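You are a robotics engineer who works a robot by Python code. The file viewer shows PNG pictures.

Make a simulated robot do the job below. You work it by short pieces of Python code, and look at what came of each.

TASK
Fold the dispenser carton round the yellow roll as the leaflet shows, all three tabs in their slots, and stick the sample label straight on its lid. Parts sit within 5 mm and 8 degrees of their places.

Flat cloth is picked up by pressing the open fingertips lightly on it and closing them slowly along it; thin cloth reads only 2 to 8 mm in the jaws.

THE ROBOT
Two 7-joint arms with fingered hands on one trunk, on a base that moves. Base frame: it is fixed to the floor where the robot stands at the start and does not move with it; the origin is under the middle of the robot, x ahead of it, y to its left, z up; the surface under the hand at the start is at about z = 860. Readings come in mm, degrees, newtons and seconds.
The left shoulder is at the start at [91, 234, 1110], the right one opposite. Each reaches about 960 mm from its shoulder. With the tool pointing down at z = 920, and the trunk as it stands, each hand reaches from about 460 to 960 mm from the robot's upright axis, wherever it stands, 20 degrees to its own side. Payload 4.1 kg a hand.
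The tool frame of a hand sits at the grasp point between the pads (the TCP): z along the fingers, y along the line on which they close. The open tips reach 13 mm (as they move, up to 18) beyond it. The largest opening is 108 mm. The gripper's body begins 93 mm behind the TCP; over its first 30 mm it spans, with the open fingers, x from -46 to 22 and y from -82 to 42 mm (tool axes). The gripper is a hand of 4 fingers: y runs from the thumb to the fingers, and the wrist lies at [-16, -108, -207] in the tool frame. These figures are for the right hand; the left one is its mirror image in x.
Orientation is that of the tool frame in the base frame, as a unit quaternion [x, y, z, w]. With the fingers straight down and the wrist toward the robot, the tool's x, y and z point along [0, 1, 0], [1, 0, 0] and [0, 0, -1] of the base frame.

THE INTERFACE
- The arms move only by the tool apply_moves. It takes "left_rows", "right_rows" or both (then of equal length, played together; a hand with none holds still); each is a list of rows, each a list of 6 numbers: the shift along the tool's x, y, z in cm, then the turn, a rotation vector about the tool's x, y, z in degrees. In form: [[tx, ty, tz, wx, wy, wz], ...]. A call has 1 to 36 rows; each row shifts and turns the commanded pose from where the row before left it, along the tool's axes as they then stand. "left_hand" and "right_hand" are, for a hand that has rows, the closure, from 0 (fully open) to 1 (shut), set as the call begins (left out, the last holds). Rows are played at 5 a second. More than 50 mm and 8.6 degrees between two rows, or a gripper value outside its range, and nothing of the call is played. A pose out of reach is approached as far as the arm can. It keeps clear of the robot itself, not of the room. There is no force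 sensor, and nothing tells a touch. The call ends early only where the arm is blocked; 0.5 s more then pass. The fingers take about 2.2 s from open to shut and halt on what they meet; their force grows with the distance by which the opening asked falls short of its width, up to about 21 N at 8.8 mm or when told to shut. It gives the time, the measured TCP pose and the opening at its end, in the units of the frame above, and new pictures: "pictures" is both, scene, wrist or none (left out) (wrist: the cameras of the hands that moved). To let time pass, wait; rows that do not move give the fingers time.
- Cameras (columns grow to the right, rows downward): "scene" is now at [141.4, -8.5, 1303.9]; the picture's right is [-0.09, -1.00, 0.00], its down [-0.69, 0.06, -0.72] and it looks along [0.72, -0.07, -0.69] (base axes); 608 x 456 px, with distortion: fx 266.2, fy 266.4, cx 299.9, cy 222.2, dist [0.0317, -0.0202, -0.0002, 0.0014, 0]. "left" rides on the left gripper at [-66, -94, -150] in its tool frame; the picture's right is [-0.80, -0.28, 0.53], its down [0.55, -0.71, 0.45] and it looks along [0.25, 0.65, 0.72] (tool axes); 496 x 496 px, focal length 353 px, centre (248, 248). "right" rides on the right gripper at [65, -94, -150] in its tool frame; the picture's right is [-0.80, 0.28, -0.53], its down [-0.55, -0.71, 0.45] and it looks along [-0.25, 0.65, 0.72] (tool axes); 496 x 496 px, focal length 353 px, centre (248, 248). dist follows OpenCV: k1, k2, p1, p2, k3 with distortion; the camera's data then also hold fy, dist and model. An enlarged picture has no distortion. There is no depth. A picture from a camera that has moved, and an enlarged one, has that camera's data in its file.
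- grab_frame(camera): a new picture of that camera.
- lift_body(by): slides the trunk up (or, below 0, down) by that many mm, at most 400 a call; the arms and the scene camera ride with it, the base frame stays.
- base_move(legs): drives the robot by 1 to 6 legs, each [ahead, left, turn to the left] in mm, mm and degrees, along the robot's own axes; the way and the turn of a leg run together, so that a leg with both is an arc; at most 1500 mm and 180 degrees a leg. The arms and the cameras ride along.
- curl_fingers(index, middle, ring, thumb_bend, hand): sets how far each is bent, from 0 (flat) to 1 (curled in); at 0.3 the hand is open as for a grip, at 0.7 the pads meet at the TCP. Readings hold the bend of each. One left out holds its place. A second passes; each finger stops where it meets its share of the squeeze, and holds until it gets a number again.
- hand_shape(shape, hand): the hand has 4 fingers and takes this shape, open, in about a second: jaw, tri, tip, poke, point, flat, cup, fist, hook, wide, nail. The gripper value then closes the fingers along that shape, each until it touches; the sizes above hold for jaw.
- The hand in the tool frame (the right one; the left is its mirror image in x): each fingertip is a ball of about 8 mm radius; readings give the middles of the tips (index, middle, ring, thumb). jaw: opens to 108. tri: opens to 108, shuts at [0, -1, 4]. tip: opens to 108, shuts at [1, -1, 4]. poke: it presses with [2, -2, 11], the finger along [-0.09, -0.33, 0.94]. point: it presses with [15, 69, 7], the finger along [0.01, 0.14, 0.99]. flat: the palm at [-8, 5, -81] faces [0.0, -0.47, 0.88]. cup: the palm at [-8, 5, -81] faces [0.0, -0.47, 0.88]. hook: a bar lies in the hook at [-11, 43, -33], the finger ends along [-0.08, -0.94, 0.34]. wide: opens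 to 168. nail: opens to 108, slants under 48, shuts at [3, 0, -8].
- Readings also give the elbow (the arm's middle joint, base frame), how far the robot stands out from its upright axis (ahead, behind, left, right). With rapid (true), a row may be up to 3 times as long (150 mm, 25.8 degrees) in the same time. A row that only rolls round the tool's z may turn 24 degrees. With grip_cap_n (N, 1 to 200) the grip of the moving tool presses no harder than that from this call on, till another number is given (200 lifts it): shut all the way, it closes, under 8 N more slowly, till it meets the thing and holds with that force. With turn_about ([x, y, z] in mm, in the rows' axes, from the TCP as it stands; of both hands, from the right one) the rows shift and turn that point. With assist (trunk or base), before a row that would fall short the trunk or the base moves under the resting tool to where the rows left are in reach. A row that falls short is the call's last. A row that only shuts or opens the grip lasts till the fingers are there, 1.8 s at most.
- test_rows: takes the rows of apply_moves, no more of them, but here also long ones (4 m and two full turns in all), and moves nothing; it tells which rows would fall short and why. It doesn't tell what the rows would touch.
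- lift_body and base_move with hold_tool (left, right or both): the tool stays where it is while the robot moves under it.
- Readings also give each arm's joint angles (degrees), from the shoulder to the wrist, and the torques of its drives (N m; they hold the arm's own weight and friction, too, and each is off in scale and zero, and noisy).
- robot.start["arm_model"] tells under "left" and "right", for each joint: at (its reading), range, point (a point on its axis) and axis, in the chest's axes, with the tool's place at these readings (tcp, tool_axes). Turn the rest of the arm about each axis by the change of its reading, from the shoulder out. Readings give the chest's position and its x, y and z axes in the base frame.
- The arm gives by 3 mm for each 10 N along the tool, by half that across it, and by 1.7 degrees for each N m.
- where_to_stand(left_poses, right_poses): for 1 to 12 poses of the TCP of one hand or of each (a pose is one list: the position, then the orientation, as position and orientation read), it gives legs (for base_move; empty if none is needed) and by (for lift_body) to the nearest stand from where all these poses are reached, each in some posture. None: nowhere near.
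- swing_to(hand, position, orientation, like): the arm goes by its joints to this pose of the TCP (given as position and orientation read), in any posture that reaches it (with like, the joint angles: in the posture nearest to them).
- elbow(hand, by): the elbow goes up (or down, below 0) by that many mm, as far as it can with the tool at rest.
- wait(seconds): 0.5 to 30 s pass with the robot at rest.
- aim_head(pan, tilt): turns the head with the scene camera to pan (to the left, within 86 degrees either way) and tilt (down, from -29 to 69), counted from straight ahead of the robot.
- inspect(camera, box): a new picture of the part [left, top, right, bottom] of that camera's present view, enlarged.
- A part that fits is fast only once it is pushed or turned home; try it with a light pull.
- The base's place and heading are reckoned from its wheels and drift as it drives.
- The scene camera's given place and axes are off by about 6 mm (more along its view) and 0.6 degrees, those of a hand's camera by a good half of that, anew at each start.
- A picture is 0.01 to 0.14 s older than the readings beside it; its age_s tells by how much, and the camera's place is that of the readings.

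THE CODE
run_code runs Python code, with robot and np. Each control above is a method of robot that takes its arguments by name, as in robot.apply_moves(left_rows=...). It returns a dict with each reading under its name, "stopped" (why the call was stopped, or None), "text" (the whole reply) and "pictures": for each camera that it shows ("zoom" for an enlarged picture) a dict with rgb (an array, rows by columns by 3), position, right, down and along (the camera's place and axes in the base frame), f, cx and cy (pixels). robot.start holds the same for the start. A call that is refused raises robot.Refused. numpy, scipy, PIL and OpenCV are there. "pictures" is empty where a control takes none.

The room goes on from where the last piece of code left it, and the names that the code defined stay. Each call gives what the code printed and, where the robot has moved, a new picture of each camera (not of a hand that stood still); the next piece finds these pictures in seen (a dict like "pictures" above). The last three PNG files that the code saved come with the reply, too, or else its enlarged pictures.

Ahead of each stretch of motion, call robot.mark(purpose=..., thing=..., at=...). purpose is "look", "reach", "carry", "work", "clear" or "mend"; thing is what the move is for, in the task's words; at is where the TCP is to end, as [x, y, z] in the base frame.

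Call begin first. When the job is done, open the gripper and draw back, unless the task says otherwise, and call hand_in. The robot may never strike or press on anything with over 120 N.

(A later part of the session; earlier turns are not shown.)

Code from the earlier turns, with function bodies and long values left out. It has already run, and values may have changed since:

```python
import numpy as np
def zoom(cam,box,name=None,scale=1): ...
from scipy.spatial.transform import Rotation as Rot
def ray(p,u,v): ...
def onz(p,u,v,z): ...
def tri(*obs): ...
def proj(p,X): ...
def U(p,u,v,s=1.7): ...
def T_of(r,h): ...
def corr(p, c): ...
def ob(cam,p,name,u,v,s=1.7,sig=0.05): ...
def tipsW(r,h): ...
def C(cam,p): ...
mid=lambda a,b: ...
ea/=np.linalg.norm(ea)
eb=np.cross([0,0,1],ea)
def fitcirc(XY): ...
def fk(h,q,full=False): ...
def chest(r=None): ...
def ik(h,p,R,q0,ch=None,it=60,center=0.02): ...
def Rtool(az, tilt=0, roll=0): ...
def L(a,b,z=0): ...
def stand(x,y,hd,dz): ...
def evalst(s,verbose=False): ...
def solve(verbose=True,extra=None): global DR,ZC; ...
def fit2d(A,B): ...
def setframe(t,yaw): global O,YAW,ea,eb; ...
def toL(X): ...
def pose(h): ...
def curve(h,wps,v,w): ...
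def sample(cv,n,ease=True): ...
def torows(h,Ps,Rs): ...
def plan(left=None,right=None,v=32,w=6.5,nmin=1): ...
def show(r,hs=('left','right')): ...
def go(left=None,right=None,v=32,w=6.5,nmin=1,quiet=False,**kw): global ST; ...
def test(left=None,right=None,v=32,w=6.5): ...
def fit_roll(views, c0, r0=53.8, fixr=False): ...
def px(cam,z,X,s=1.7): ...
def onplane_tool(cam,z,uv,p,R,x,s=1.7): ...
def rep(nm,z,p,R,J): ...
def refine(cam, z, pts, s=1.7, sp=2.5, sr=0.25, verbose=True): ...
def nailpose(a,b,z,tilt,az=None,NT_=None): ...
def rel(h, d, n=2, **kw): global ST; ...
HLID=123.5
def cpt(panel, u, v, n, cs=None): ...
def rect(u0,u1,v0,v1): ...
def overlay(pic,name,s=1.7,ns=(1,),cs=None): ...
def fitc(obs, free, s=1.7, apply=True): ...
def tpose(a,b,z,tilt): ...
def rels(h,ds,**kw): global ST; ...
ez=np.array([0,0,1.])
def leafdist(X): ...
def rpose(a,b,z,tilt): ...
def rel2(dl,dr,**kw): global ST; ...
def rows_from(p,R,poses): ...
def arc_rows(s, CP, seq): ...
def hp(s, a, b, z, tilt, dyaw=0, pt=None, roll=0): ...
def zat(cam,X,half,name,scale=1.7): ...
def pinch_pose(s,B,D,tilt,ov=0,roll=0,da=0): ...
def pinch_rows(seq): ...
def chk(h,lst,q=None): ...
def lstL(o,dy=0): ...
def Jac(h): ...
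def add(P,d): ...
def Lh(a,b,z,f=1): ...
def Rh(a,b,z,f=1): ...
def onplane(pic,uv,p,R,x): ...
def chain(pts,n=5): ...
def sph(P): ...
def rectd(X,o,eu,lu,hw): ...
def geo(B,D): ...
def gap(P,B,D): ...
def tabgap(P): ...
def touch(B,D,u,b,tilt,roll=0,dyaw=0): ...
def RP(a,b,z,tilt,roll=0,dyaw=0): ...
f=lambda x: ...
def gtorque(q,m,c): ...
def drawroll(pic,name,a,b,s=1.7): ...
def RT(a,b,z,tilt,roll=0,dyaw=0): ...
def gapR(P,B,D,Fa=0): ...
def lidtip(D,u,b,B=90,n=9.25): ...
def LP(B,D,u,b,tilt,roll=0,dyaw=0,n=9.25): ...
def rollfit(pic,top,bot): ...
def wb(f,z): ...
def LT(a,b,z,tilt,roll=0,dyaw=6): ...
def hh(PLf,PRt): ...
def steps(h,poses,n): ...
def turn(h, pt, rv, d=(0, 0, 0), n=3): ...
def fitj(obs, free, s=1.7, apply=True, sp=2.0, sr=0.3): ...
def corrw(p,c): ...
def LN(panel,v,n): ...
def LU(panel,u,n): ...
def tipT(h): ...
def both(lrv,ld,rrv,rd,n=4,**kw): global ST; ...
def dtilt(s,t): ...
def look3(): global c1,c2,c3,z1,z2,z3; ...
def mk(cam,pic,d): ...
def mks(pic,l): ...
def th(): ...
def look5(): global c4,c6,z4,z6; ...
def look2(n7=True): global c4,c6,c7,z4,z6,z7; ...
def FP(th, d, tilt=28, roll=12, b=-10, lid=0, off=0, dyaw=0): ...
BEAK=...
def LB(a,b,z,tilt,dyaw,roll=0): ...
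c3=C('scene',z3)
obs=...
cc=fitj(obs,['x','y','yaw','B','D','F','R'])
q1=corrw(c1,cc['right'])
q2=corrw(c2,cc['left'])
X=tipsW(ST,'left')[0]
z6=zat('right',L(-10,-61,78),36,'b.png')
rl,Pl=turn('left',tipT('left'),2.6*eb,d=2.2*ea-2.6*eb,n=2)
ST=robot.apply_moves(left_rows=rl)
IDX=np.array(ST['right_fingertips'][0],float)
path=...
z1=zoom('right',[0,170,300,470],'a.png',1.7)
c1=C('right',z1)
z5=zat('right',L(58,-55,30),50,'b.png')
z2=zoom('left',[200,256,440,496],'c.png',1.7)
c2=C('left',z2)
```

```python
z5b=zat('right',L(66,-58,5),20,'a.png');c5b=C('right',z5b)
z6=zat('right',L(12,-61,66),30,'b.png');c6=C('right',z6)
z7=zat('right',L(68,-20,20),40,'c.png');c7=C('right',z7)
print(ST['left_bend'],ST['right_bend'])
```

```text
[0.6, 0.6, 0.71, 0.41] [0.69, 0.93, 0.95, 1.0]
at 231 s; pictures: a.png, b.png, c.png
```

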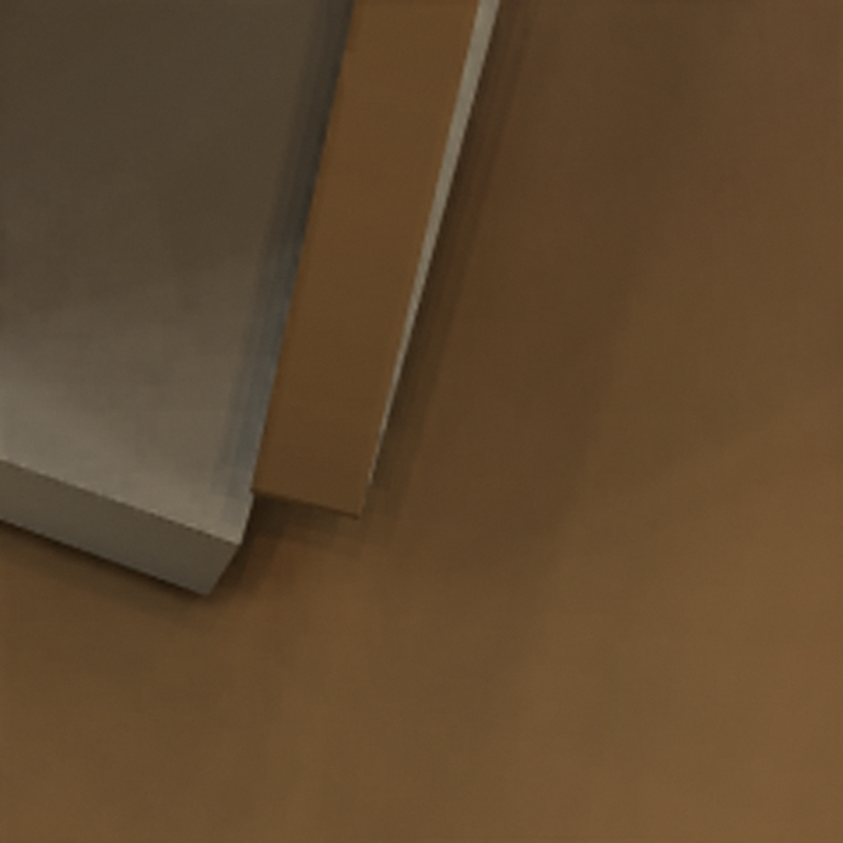

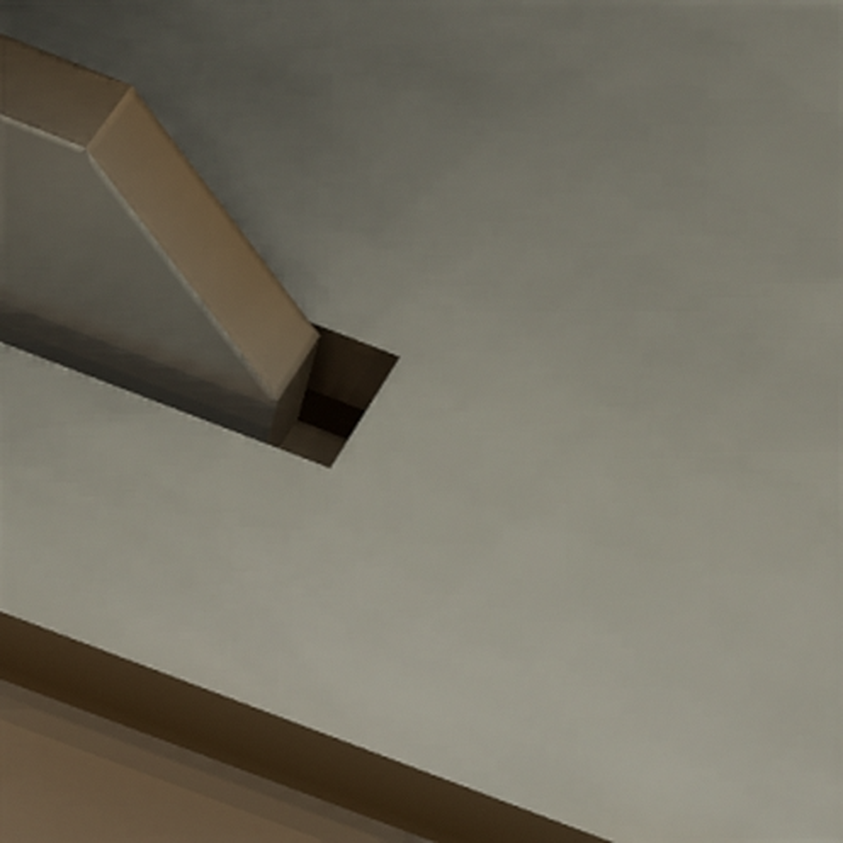

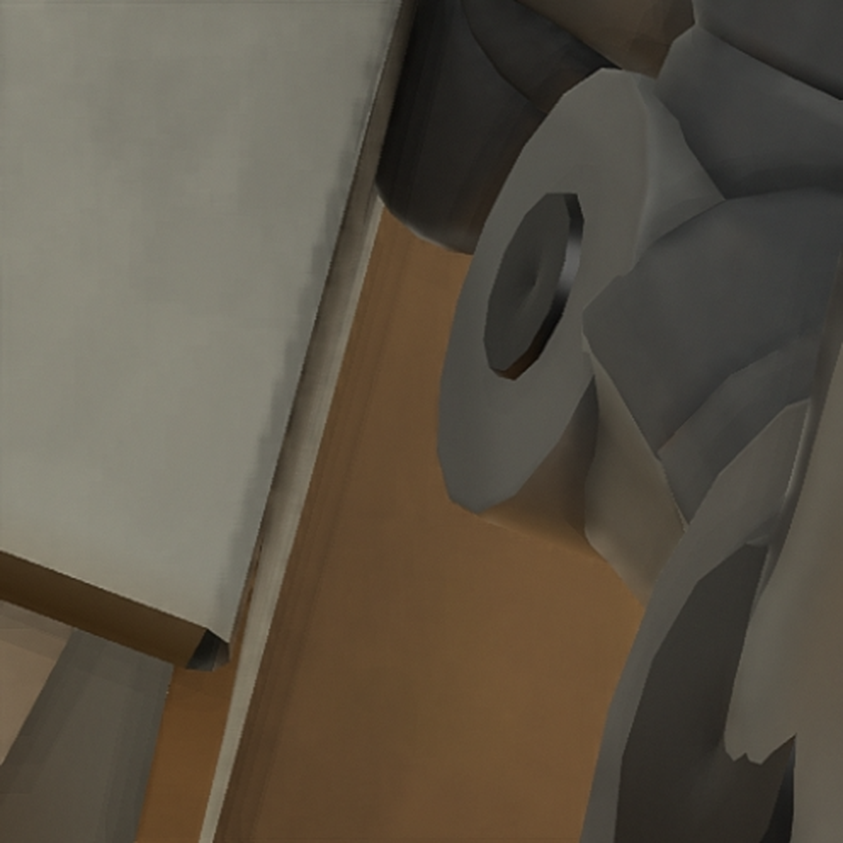

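```python
rel2(None,[-0.7*ea+0.8*ez,-0.5*ea+0.9*ez,-0.3*ea+0.9*ez,-0.3*ea+0.9*ez]);show(ST,['left']);print(ST['right_joint torques'],ST['left_joint torques'])
z1=zoom('right',[0,170,300,470],'a.png',1.7);c1=C('right',z1)
z5=zat('right',L(56,-55,30),50,'b.png');c5=C('right',z5)
z2=zoom('left',[200,256,440,496],'c.png',1.7);c2=C('left',z2)
```

```text
t 232.3 stopped: None
right [ 664.8 -173.3  918.7] L [ 66.07 -30.04  57.4 ] open 0.0 poke q [59.1, 34.2, -34.9, 60.3, 102.8, -73.8, -46.2] elbow [454.8, -522.4, 1089.4]
   tips L [[64.6, -26.0, 55.1], [85.9, -47.4, 101.9], [105.8, -53.5, 105.2], [70.0, -45.5, 97.8]] tool [[0.9, 3.2, 3.5], [-8.8, -4.4, -50.8], [-27.3, -8.3, -60.0], [5.7, -4.6, -42.8]]
t 232.3 stopped: None
left [ 571.9 -203.4  940.1] L [-29.78 -48.73  78.8 ] open 58.4 fingers q [46.5, 10.3, -55.3, 100.7, 1.5, -73.8, 53.6] elbow [169.1, 30.2, 964.3]
   tips L [[-9.8, -61.0, 81.8], [-7.4, -43.0, 82.7], [-21.2, -23.5, 82.1], [-75.5, -35.4, 58.5]] tool [[-9.3, 21.2, 4.8], [8.9, 21.4, 3.7], [26.2, 5.8, -1.7], [6.8, -51.3, 2.5]]
[25.1, 7.39, 8.01, 7.99, 1.76, -1.13, 0.19] [20.8, -1.98, 10.43, 5.32, -2.39, 1.1, 0.0]
at 232 s; pictures: scene, right, a.png, b.png, c.png
```

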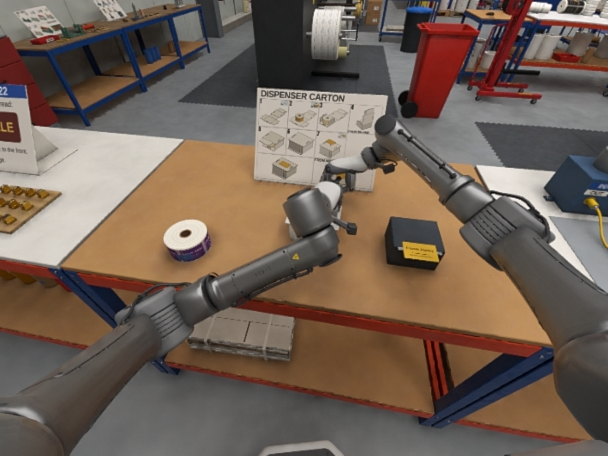

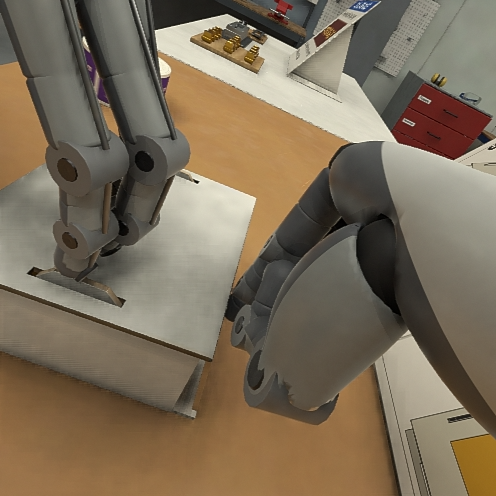

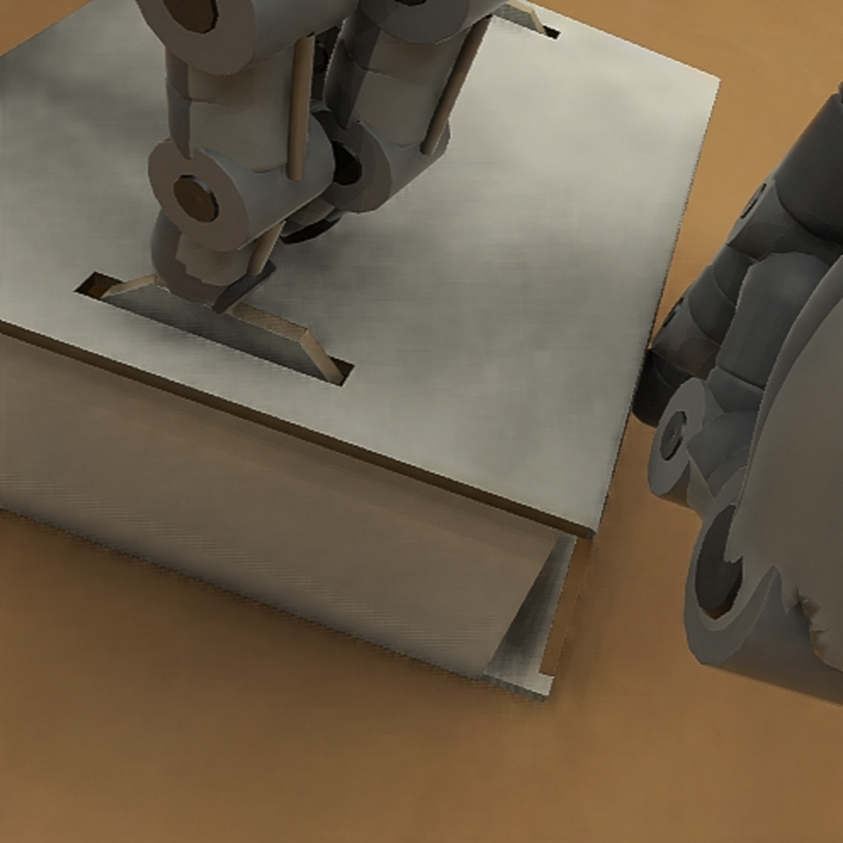

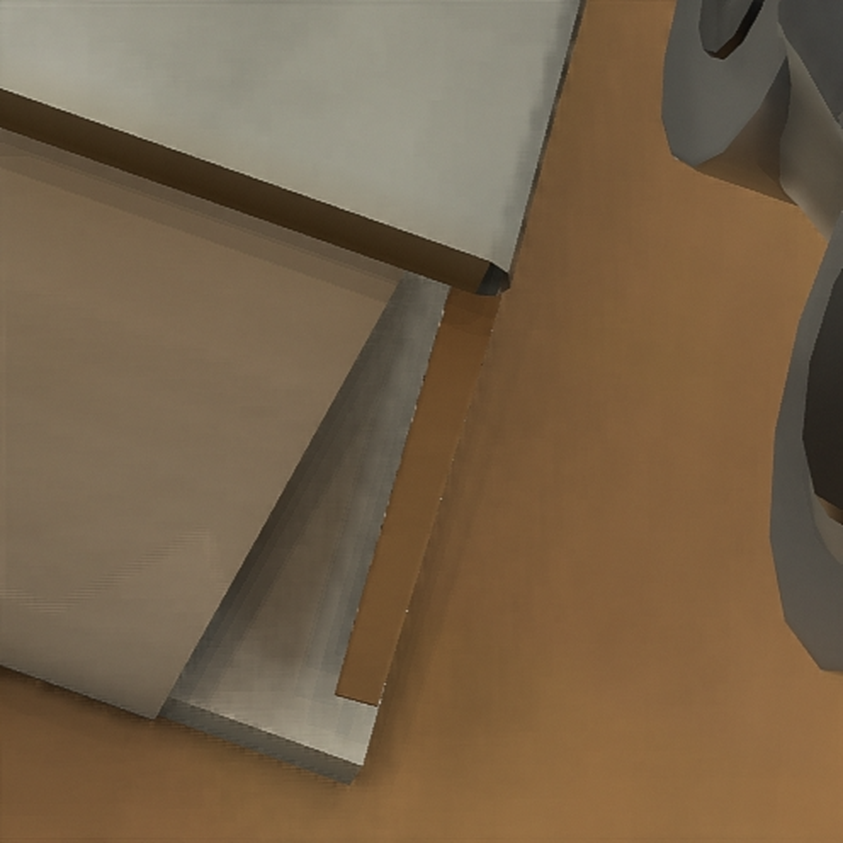

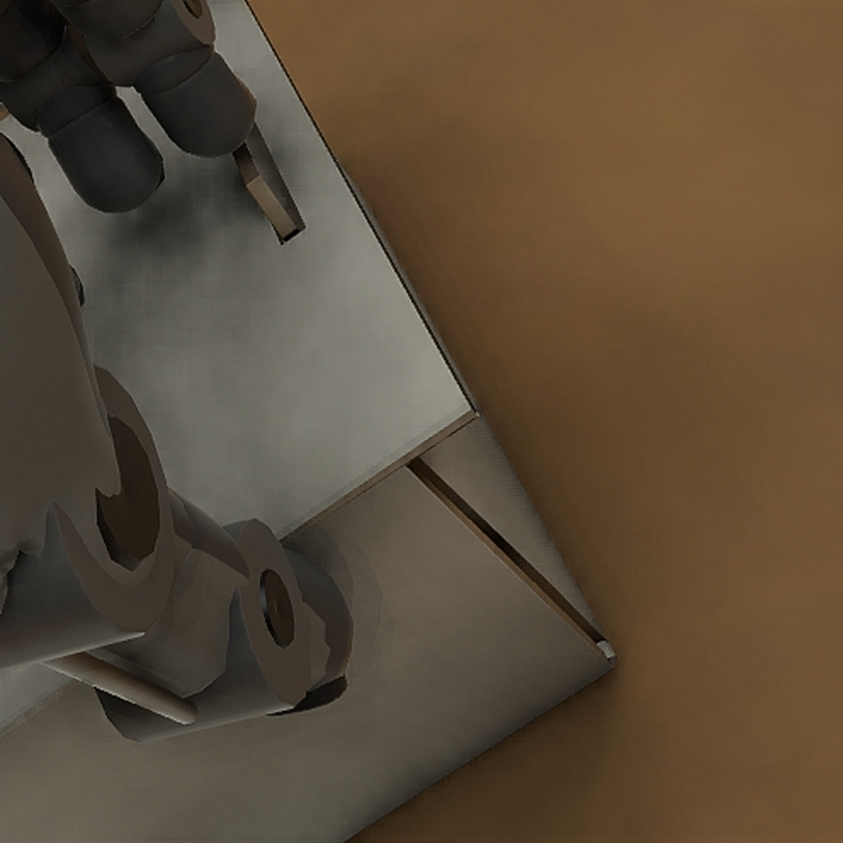

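```python
obs=[('right',c5,('D',HLID,-71.9,-1),(491,260)),('right',c5,('D',HLID,-71.9,1),(477,294)),('right',c1,('D',HLID,71.9,-1),(718,79)),('right',c5,('F',59,-60.7,-1),(377,705)),('right',c5,('F',59,-60.7,1),(335,694)),('right',c5,('base',71.5,-61,1),(363,767)),('right',c5,('base',71.5,-61,-1),(350,787)),
     ('right',c5,('R',0,58.3,-1),(157,719)),('right',c5,LN('R',58.3,-1),(403,277)),
     ('right',c1,('D',81.6,-63.3,-1),(341,387)),('right',c1,('D',81.6,-58.7,-1),(355,365)),('right',c1,('D',41.8,-63.3,-1),(73,291)),('right',c1,('R',70.7,11,-1),(297,342)),('right',c1,('R',70.7,11,1),(306,329)),
     ('left',c2,('D',0,-71.9,-1),(471,404)),('left',c2,LN('D',-71.9,-1),(246,3)),('left',c2,('B',0,-61,-1),(612,664)),('left',c2,('D',41.8,-58.7,-1),(282,245)),('left',c2,('D',41.8,-63.3,-1),(305,228))]
cc=fitj(obs,['x','y','yaw','B','D','F','R'])
print(np.round(toL(tipsW(ST,'right'))[0],1),np.round(toL(tipsW(ST,'left')),1))
print('tab tip mid',np.round(toL(cpt('F',62,0,0)),1),'hinge',np.round(toL(cpt('F',0,0,0)),1))
overlay(corrw(c5,cc['right']),'b.png',ns=(1,-1))
```

```text
{'x': (591.62, 1.95), 'y': (-152.06, 1.47), 'yaw': (6.44, 0.23), 'B': (88.16, 0.14), 'D': (89.37, 0.19), 'F': (84.23, 0.25), 'R': (90.02, 0.2)}
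res [0.5 0.4 0.7 0.3 0.3 0.2 0.3 0.2 0.  0.4 0.5 0.3 0.2 0.2 0.2 0.1 0.  0.1 0.2]
{'left': array([-2.59,  0.38, -0.32, -0.  ,  0.11, -0.03]), 'right': array([ 2.59, -0.38, -1.36,  0.31,  0.16,  0.03])}
[ 68.8 -25.3  55.1] [[ -5.3 -60.9  81.8]
 [ -3.  -42.9  82.7]
 [-17.  -23.5  82.1]
 [-71.2 -35.8  58.5]]
tab tip mid [69.3 -0.   6.5] hinge [60.4 -0.  67.8]
at 232 s; pictures: b.png
```

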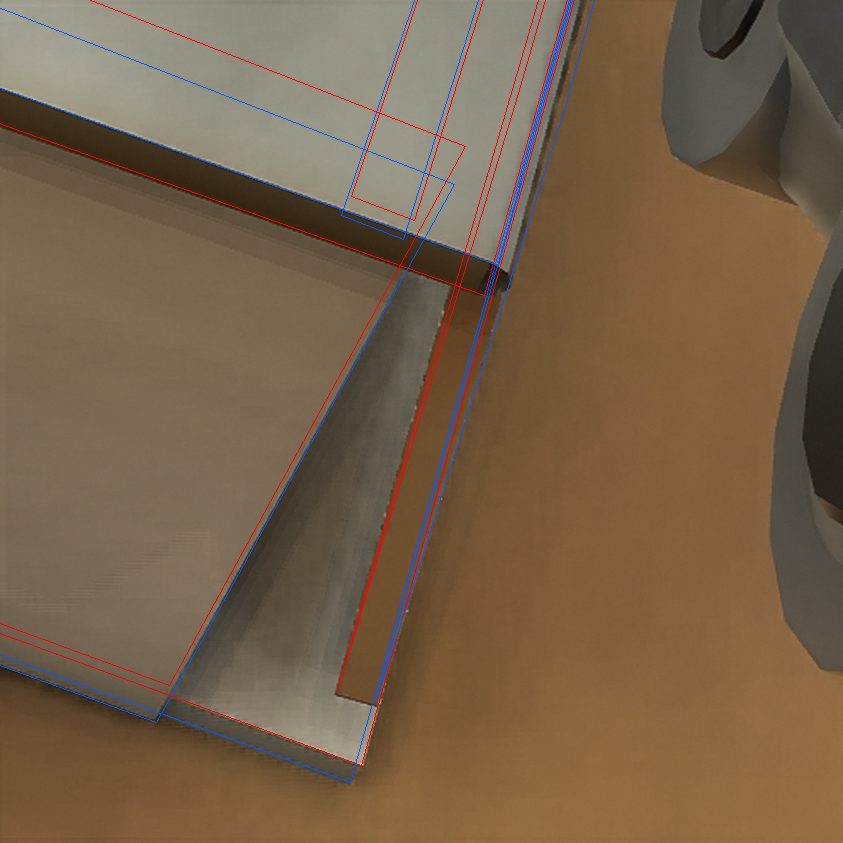

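```python
robot.mark(purpose='work',thing='front flap of the carton (tab into the base slot)',at=[float(x) for x in pose('right')[0]-2.4*ea-1.6*ez])
rel2(None,[-0.6*ea-0.4*ez]*4);show(ST,['left']);print(ST['right_joint torques'],ST['left_joint torques'])
z1=zoom('right',[0,170,300,470],'a.png',1.7);c1=C('right',z1)
z5=zat('right',L(56,-55,30),50,'b.png');c5=C('right',z5)
z2=zoom('left',[200,256,440,496],'c.png',1.7);c2=C('left',z2)
```

```text
t 233.4 stopped: None
right [ 663.1 -175.5  917.2] L [ 68.41 -31.31  55.9 ] open 0.0 poke q [58.6, 34.4, -34.9, 61.3, 102.7, -73.5, -45.7] elbow [450.5, -523.2, 1087.0]
   tips L [[66.9, -27.3, 53.6], [88.5, -48.5, 100.4], [108.4, -54.5, 103.7], [72.5, -46.8, 96.3]] tool [[0.9, 3.2, 3.5], [-8.8, -4.4, -50.8], [-27.3, -8.3, -60.0], [5.7, -4.6, -42.8]]
t 233.4 stopped: None
left [ 572.  -203.5  940.1] L [-25.26 -48.92  78.8 ] open 58.4 fingers q [46.5, 10.3, -55.4, 100.7, 1.5, -73.8, 53.6] elbow [169.1, 30.2, 964.3]
   tips L [[-5.2, -61.1, 81.9], [-2.9, -43.0, 82.7], [-16.8, -23.6, 82.1], [-71.1, -35.9, 58.4]] tool [[-9.3, 21.2, 4.8], [8.9, 21.4, 3.7], [26.2, 5.8, -1.7], [6.8, -51.3, 2.5]]
[23.44, 6.82, 7.55, 7.98, 1.72, -1.52, 0.2] [20.54, -0.75, 10.01, 5.17, -2.41, 1.05, -0.02]
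at 233 s; pictures: scene, a.png, b.png, c.png
```

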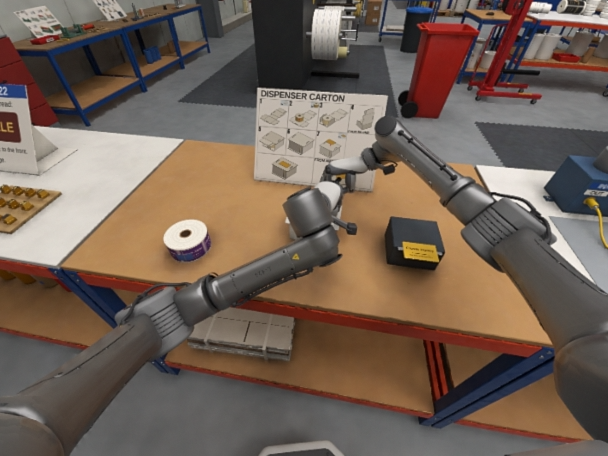

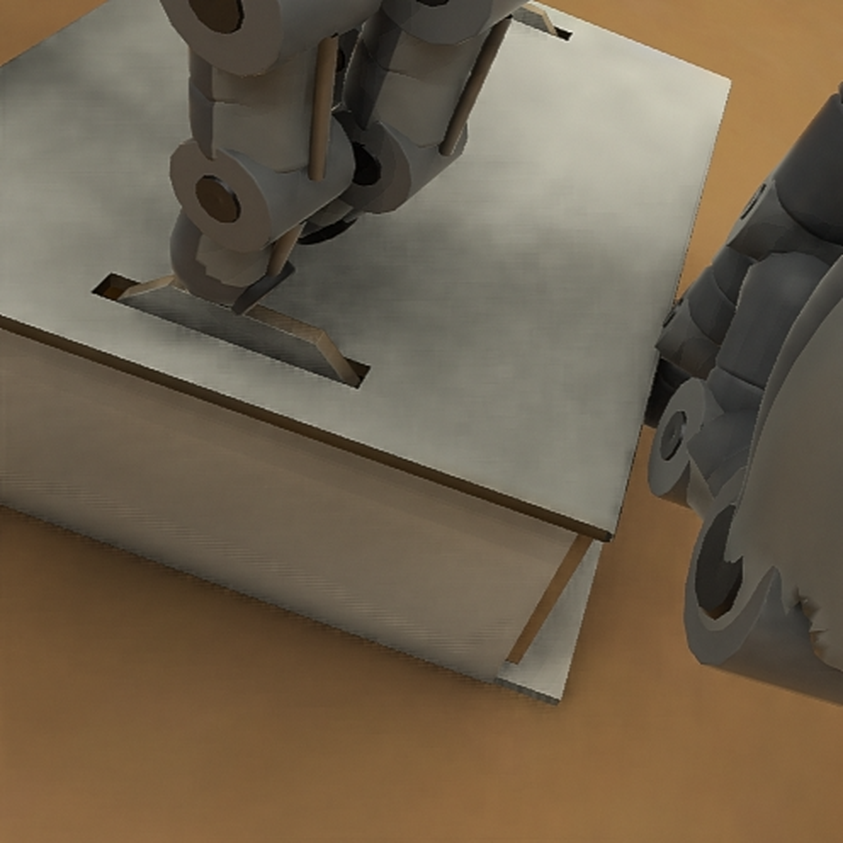

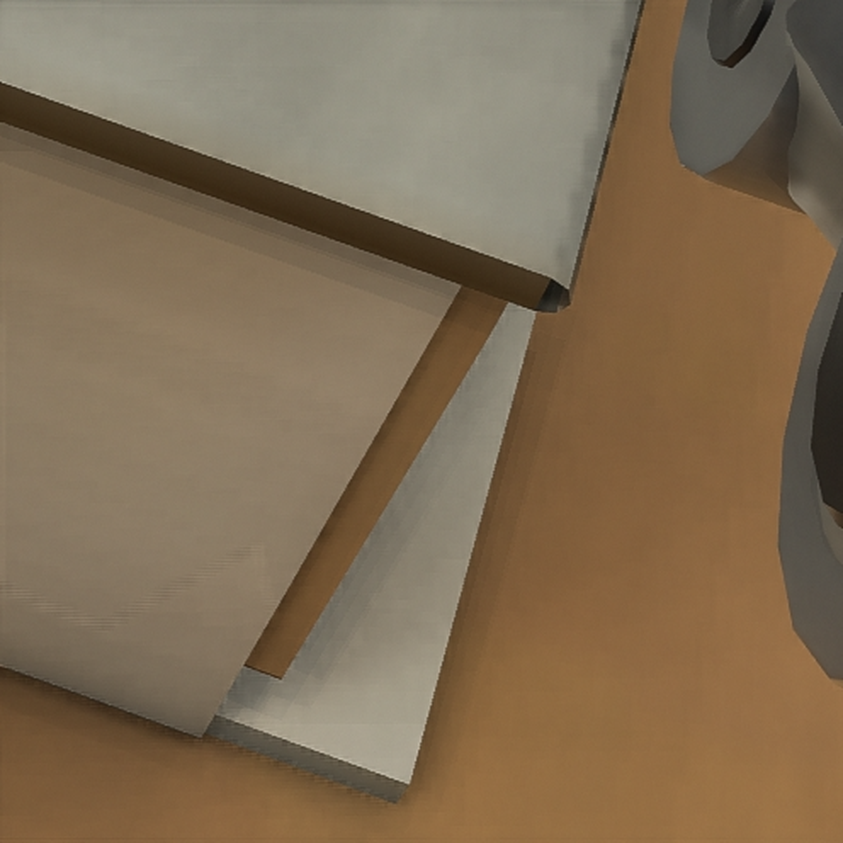

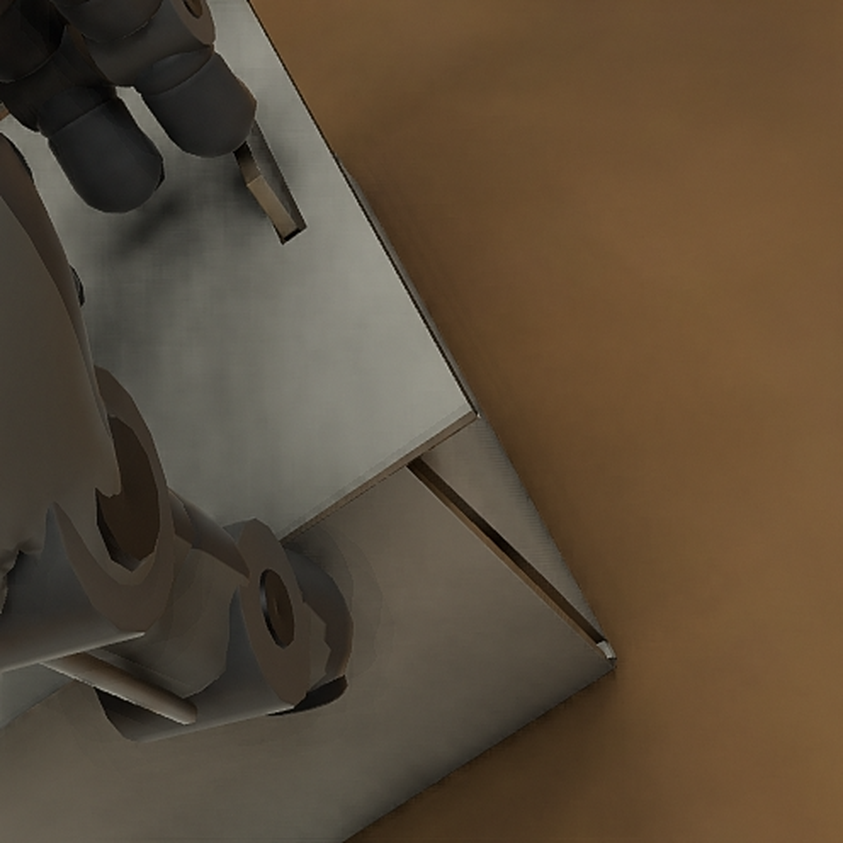

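```python
rel2(None,[-1.5*ez]*3+[0.4*ea-1.5*ez]*4);show(ST,['left']);print(ST['right_joint torques'],ST['left_joint torques'])
z1=zoom('right',[0,170,300,470],'a.png',1.7);c1=C('right',z1)
z5=zat('right',L(56,-55,30),50,'b.png');c5=C('right',z5)
z2=zoom('left',[200,256,440,496],'c.png',1.7);c2=C('left',z2)
```

```text
t 235.2 stopped: None
right [ 662.7 -174.9  910.6] L [ 68.08 -30.67  49.3 ] open 0.0 poke q [58.6, 33.7, -34.7, 59.6, 102.7, -73.7, -47.2] elbow [451.3, -521.4, 1086.2]
   tips L [[66.6, -26.7, 47.0], [88.1, -48.0, 93.7], [108.1, -54.0, 97.0], [72.2, -46.3, 89.6]] tool [[0.9, 3.2, 3.5], [-8.8, -4.4, -50.8], [-27.3, -8.3, -60.0], [5.7, -4.6, -42.8]]
t 235.2 stopped: None
left [ 571.8 -203.5  940.1] L [-25.46 -48.9   78.8 ] open 58.5 fingers q [46.5, 10.3, -55.4, 100.5, 1.5, -73.6, 53.6] elbow [169.1, 30.2, 964.3]
   tips L [[-5.4, -61.1, 81.9], [-3.1, -43.0, 82.8], [-17.1, -23.6, 82.2], [-71.2, -35.9, 58.3]] tool [[-9.3, 21.2, 4.8], [8.9, 21.4, 3.7], [26.2, 5.8, -1.7], [6.8, -51.3, 2.5]]
[21.35, 6.53, 5.86, 6.24, 0.61, -1.2, -0.01] [21.39, -1.13, 10.03, 5.59, -2.22, 0.85, 0.04]
at 235 s; pictures: scene, right, a.png, b.png, c.png
```

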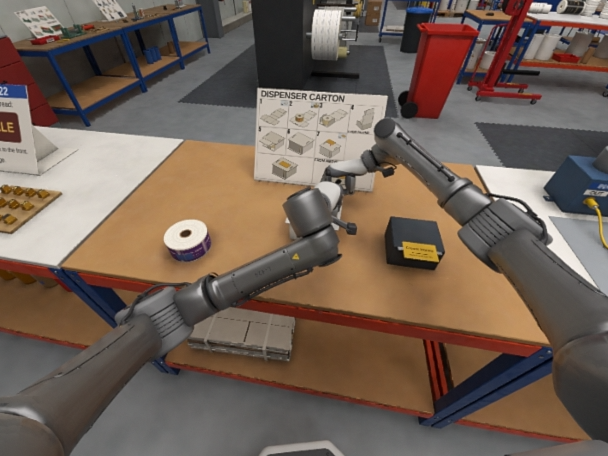

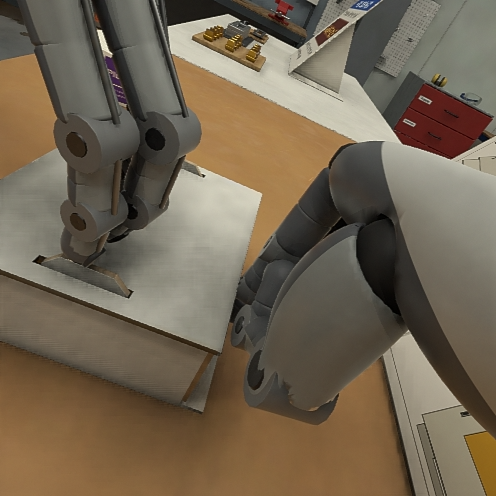

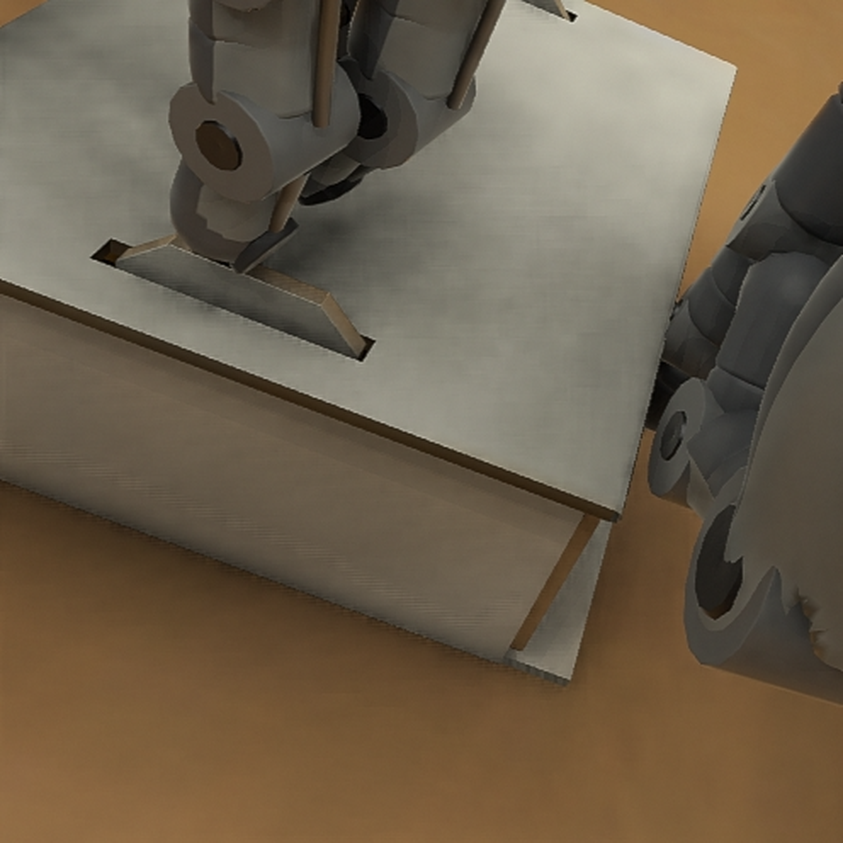

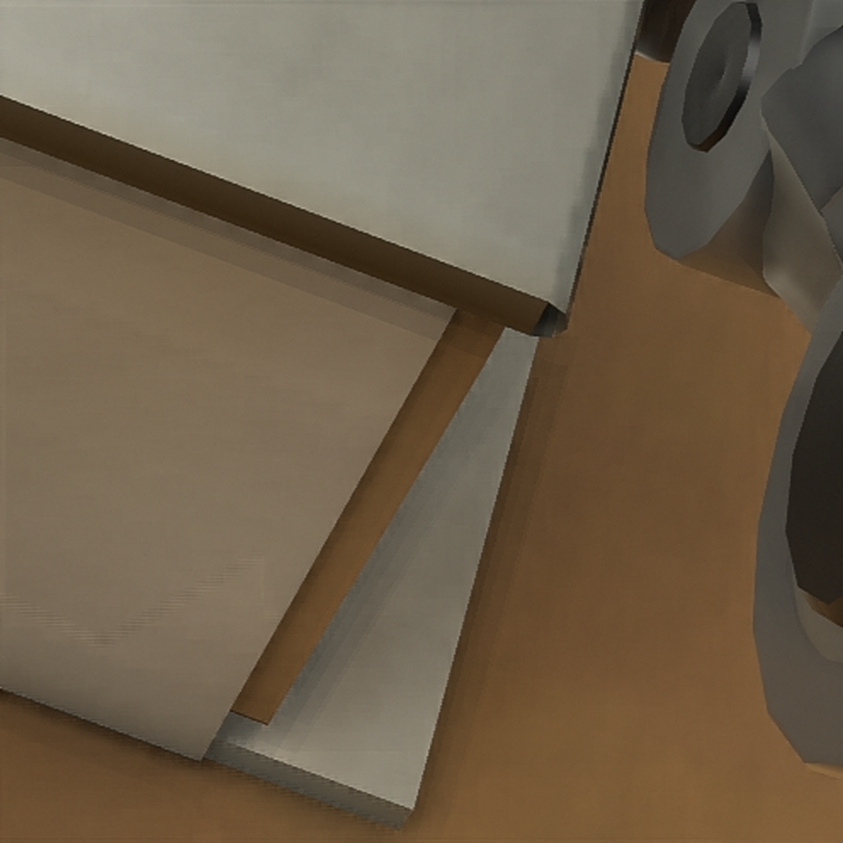

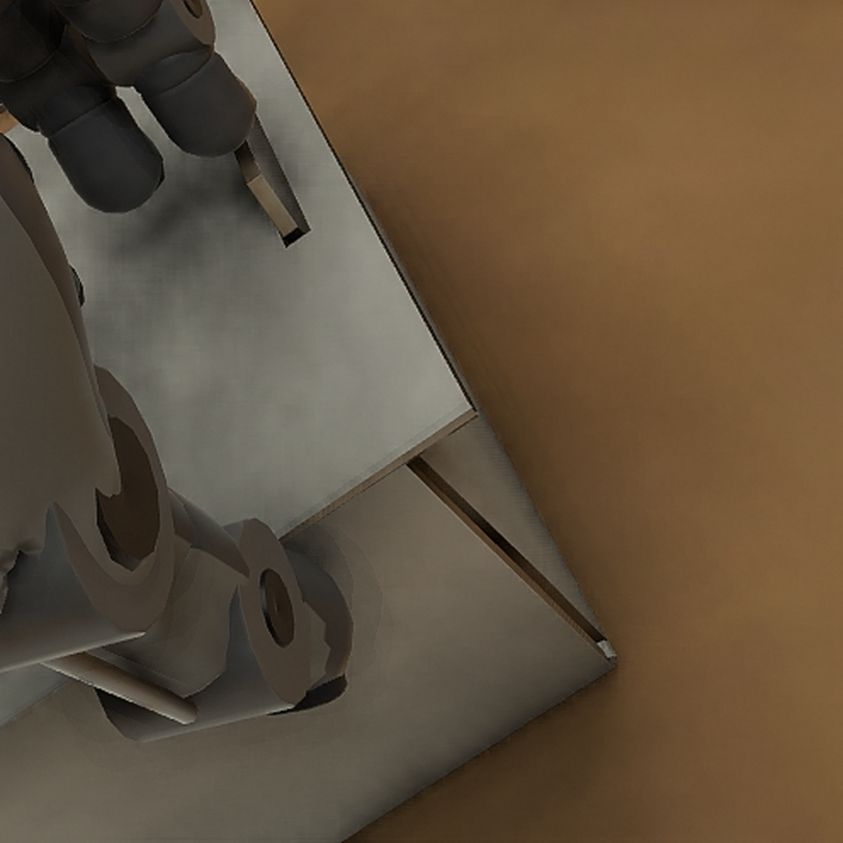

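```python
p,R=pose('left');pt=tipT('left');X=p+R@pt
def rotP(yaw,pitch):
    R2=Rot.from_rotvec(np.radians(pitch)*eb).as_matrix()@Rot.from_rotvec(np.radians(yaw)*ez).as_matrix()@R;return (X-R2@pt,R2)
ps=[rotP(4,-0.5),rotP(8,0.5),rotP(11,3),rotP(12,5.5),rotP(12,7.4)]
for P in ps: print(np.round(toL(np.array(ST['left_fingertips'])@P[1].T+P[0]),1).tolist())
robot.mark(purpose='work',thing='lid of the carton (press it home)',at=[float(x) for x in ps[-1][0]])
ST=robot.apply_moves(left_rows=rows_from(p,R,ps));show(ST);print(ST['right_joint torques'],ST['left_joint torques'])
z1=zoom('right',[0,170,300,470],'a.png',1.7);c1=C('right',z1)
z5=zat('right',L(56,-55,30),50,'b.png');c5=C('right',z5)
z2=zoom('left',[200,256,440,496],'c.png',1.7);c2=C('left',z2)
```

```text
[[-4.0, -56.4, 82.5], [-3.0, -38.2, 83.4], [-18.3, -19.8, 82.7], [-71.2, -35.9, 58.3]]
[[-2.3, -51.7, 81.3], [-2.6, -33.4, 82.2], [-19.1, -16.2, 81.7], [-71.2, -35.9, 58.3]]
[[-0.7, -48.0, 78.2], [-1.8, -29.9, 79.2], [-19.2, -13.5, 79.5], [-71.2, -35.9, 58.3]]
[[0.3, -46.8, 75.1], [-1.1, -28.7, 76.2], [-18.7, -12.6, 77.2], [-71.2, -35.9, 58.3]]
[[0.9, -46.8, 72.7], [-0.5, -28.7, 73.8], [-18.1, -12.6, 75.5], [-71.2, -35.9, 58.3]]
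t 236.6 stopped: None
left [ 575.2 -195.1  933.9] L [-21.14 -40.93  72.6 ] open 58.6 fingers q [50.4, 6.7, -55.1, 95.3, 3.2, -85.9, 60.6] elbow [194.6, 7.1, 978.1]
   tips L [[1.3, -48.6, 73.7], [-0.5, -29.4, 74.0], [-17.8, -14.4, 75.6], [-71.2, -38.6, 58.5]] tool [[-9.3, 21.5, 4.0], [10.0, 21.1, 3.6], [26.2, 5.8, -1.7], [5.9, -51.7, 2.2]]
right [ 662.7 -175.2  910.5] L [ 68.04 -30.96  49.2 ] open 0.0 poke q [58.6, 33.6, -34.7, 59.5, 102.7, -73.7, -47.3] elbow [451.3, -521.4, 1086.2]
   tips L [[66.5, -27.0, 46.9], [88.1, -48.3, 93.6], [108.0, -54.3, 96.9], [72.2, -46.6, 89.5]] tool [[0.9, 3.2, 3.5], [-8.8, -4.4, -50.8], [-27.3, -8.3, -60.0], [5.7, -4.6, -42.8]]
[22.07, 6.03, 6.01, 6.35, 0.95, -1.19, 0.0] [21.06, -1.49, 9.33, 4.46, -2.23, 0.97, 0.19]
at 237 s; pictures: scene, left, a.png, b.png, c.png
```

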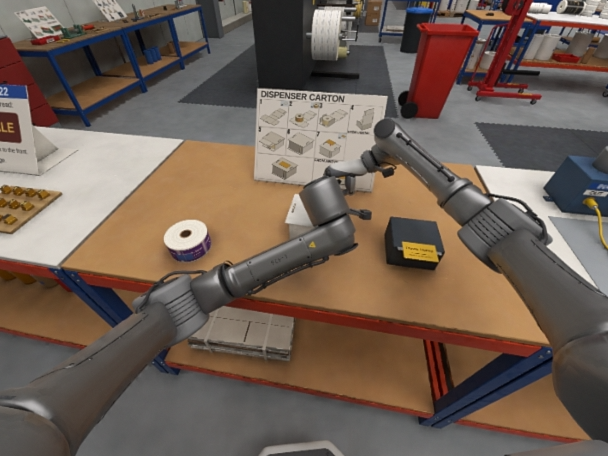

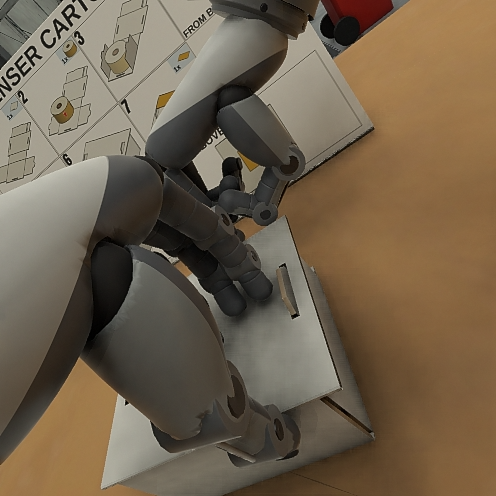

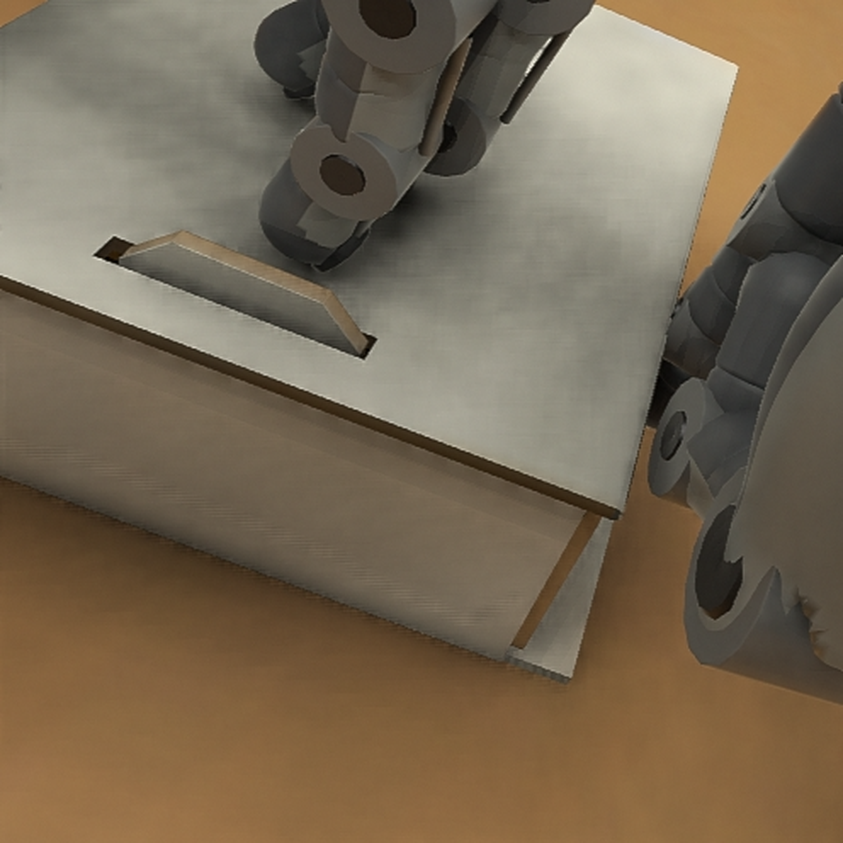

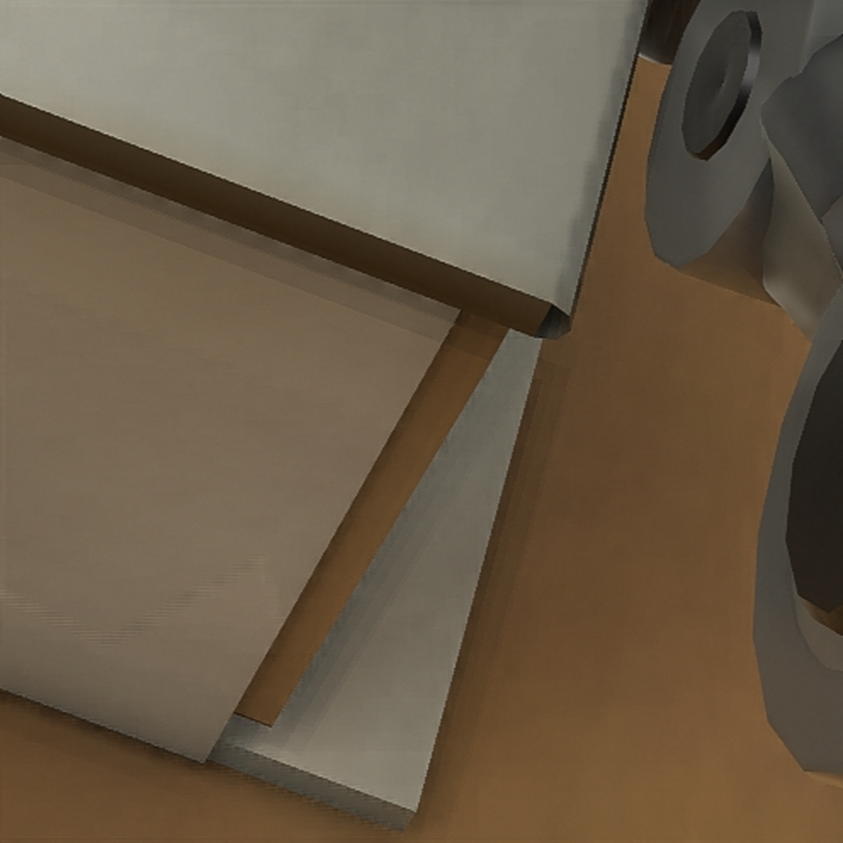

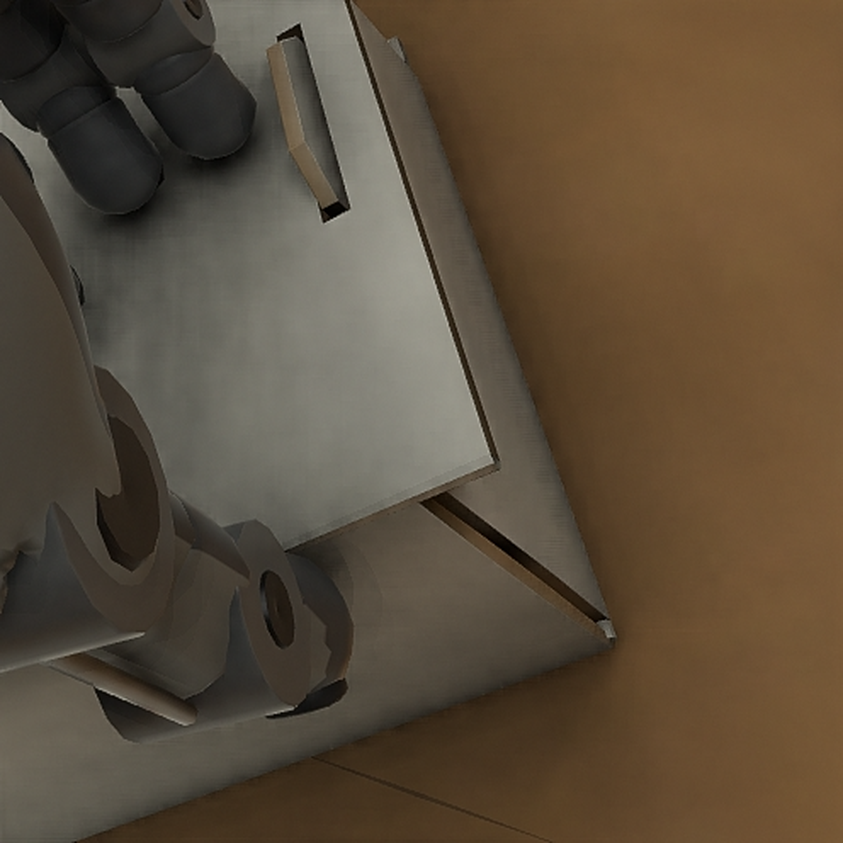

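```python
rl,Pl=turn('left',tipT('left'),1.4*eb,n=7)
p,R=pose('right');rr=[[*map(float,R.T@(0.8*ea-0.5*ez)/10),0,0,0]]*7
robot.mark(purpose='work',thing='front flap of the carton (tab into the base slot)',at=[float(x) for x in p+5.6*ea-3.5*ez])
ST=robot.apply_moves(left_rows=rl,right_rows=rr);show(ST);print(ST['right_joint torques'],ST['left_joint torques'])
z1=zoom('right',[0,170,300,470],'a.png',1.7);c1=C('right',z1)
z5=zat('right',L(56,-55,30),50,'b.png');c5=C('right',z5)
z2=zoom('left',[200,256,440,496],'c.png',1.7);c2=C('left',z2)
```

```text
t 238.4 stopped: None
left [ 576.7 -193.3  933.7] L [-19.44 -39.31  72.4 ] open 58.4 fingers q [50.7, 6.6, -54.6, 94.9, 4.0, -85.9, 60.3] elbow [193.1, 5.5, 979.9]
   tips L [[3.0, -47.0, 73.3], [1.0, -29.4, 73.2], [-16.0, -12.8, 75.2], [-69.2, -37.2, 59.1]] tool [[-9.3, 21.5, 4.0], [8.4, 20.8, 3.8], [26.2, 5.8, -1.7], [5.7, -51.2, 2.1]]
right [ 666.6 -173.4  904.2] L [ 72.12 -29.61  42.9 ] open 0.0 poke q [59.2, 32.6, -34.6, 56.8, 102.7, -74.2, -48.8] elbow [448.1, -514.4, 1087.5]
   tips L [[69.2, -27.4, 39.9], [92.4, -46.9, 87.3], [112.3, -52.8, 90.4], [76.4, -45.2, 83.2]] tool [[2.1, 1.2, 4.1], [-8.8, -4.4, -50.8], [-27.3, -8.3, -60.0], [5.7, -4.6, -42.8]]
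[24.98, 8.08, 7.36, 6.21, 0.37, -0.1, -0.07] [19.72, -0.96, 8.6, 4.44, -1.37, 0.42, 0.07]
at 238 s; pictures: scene, right, a.png, b.png, c.png
```

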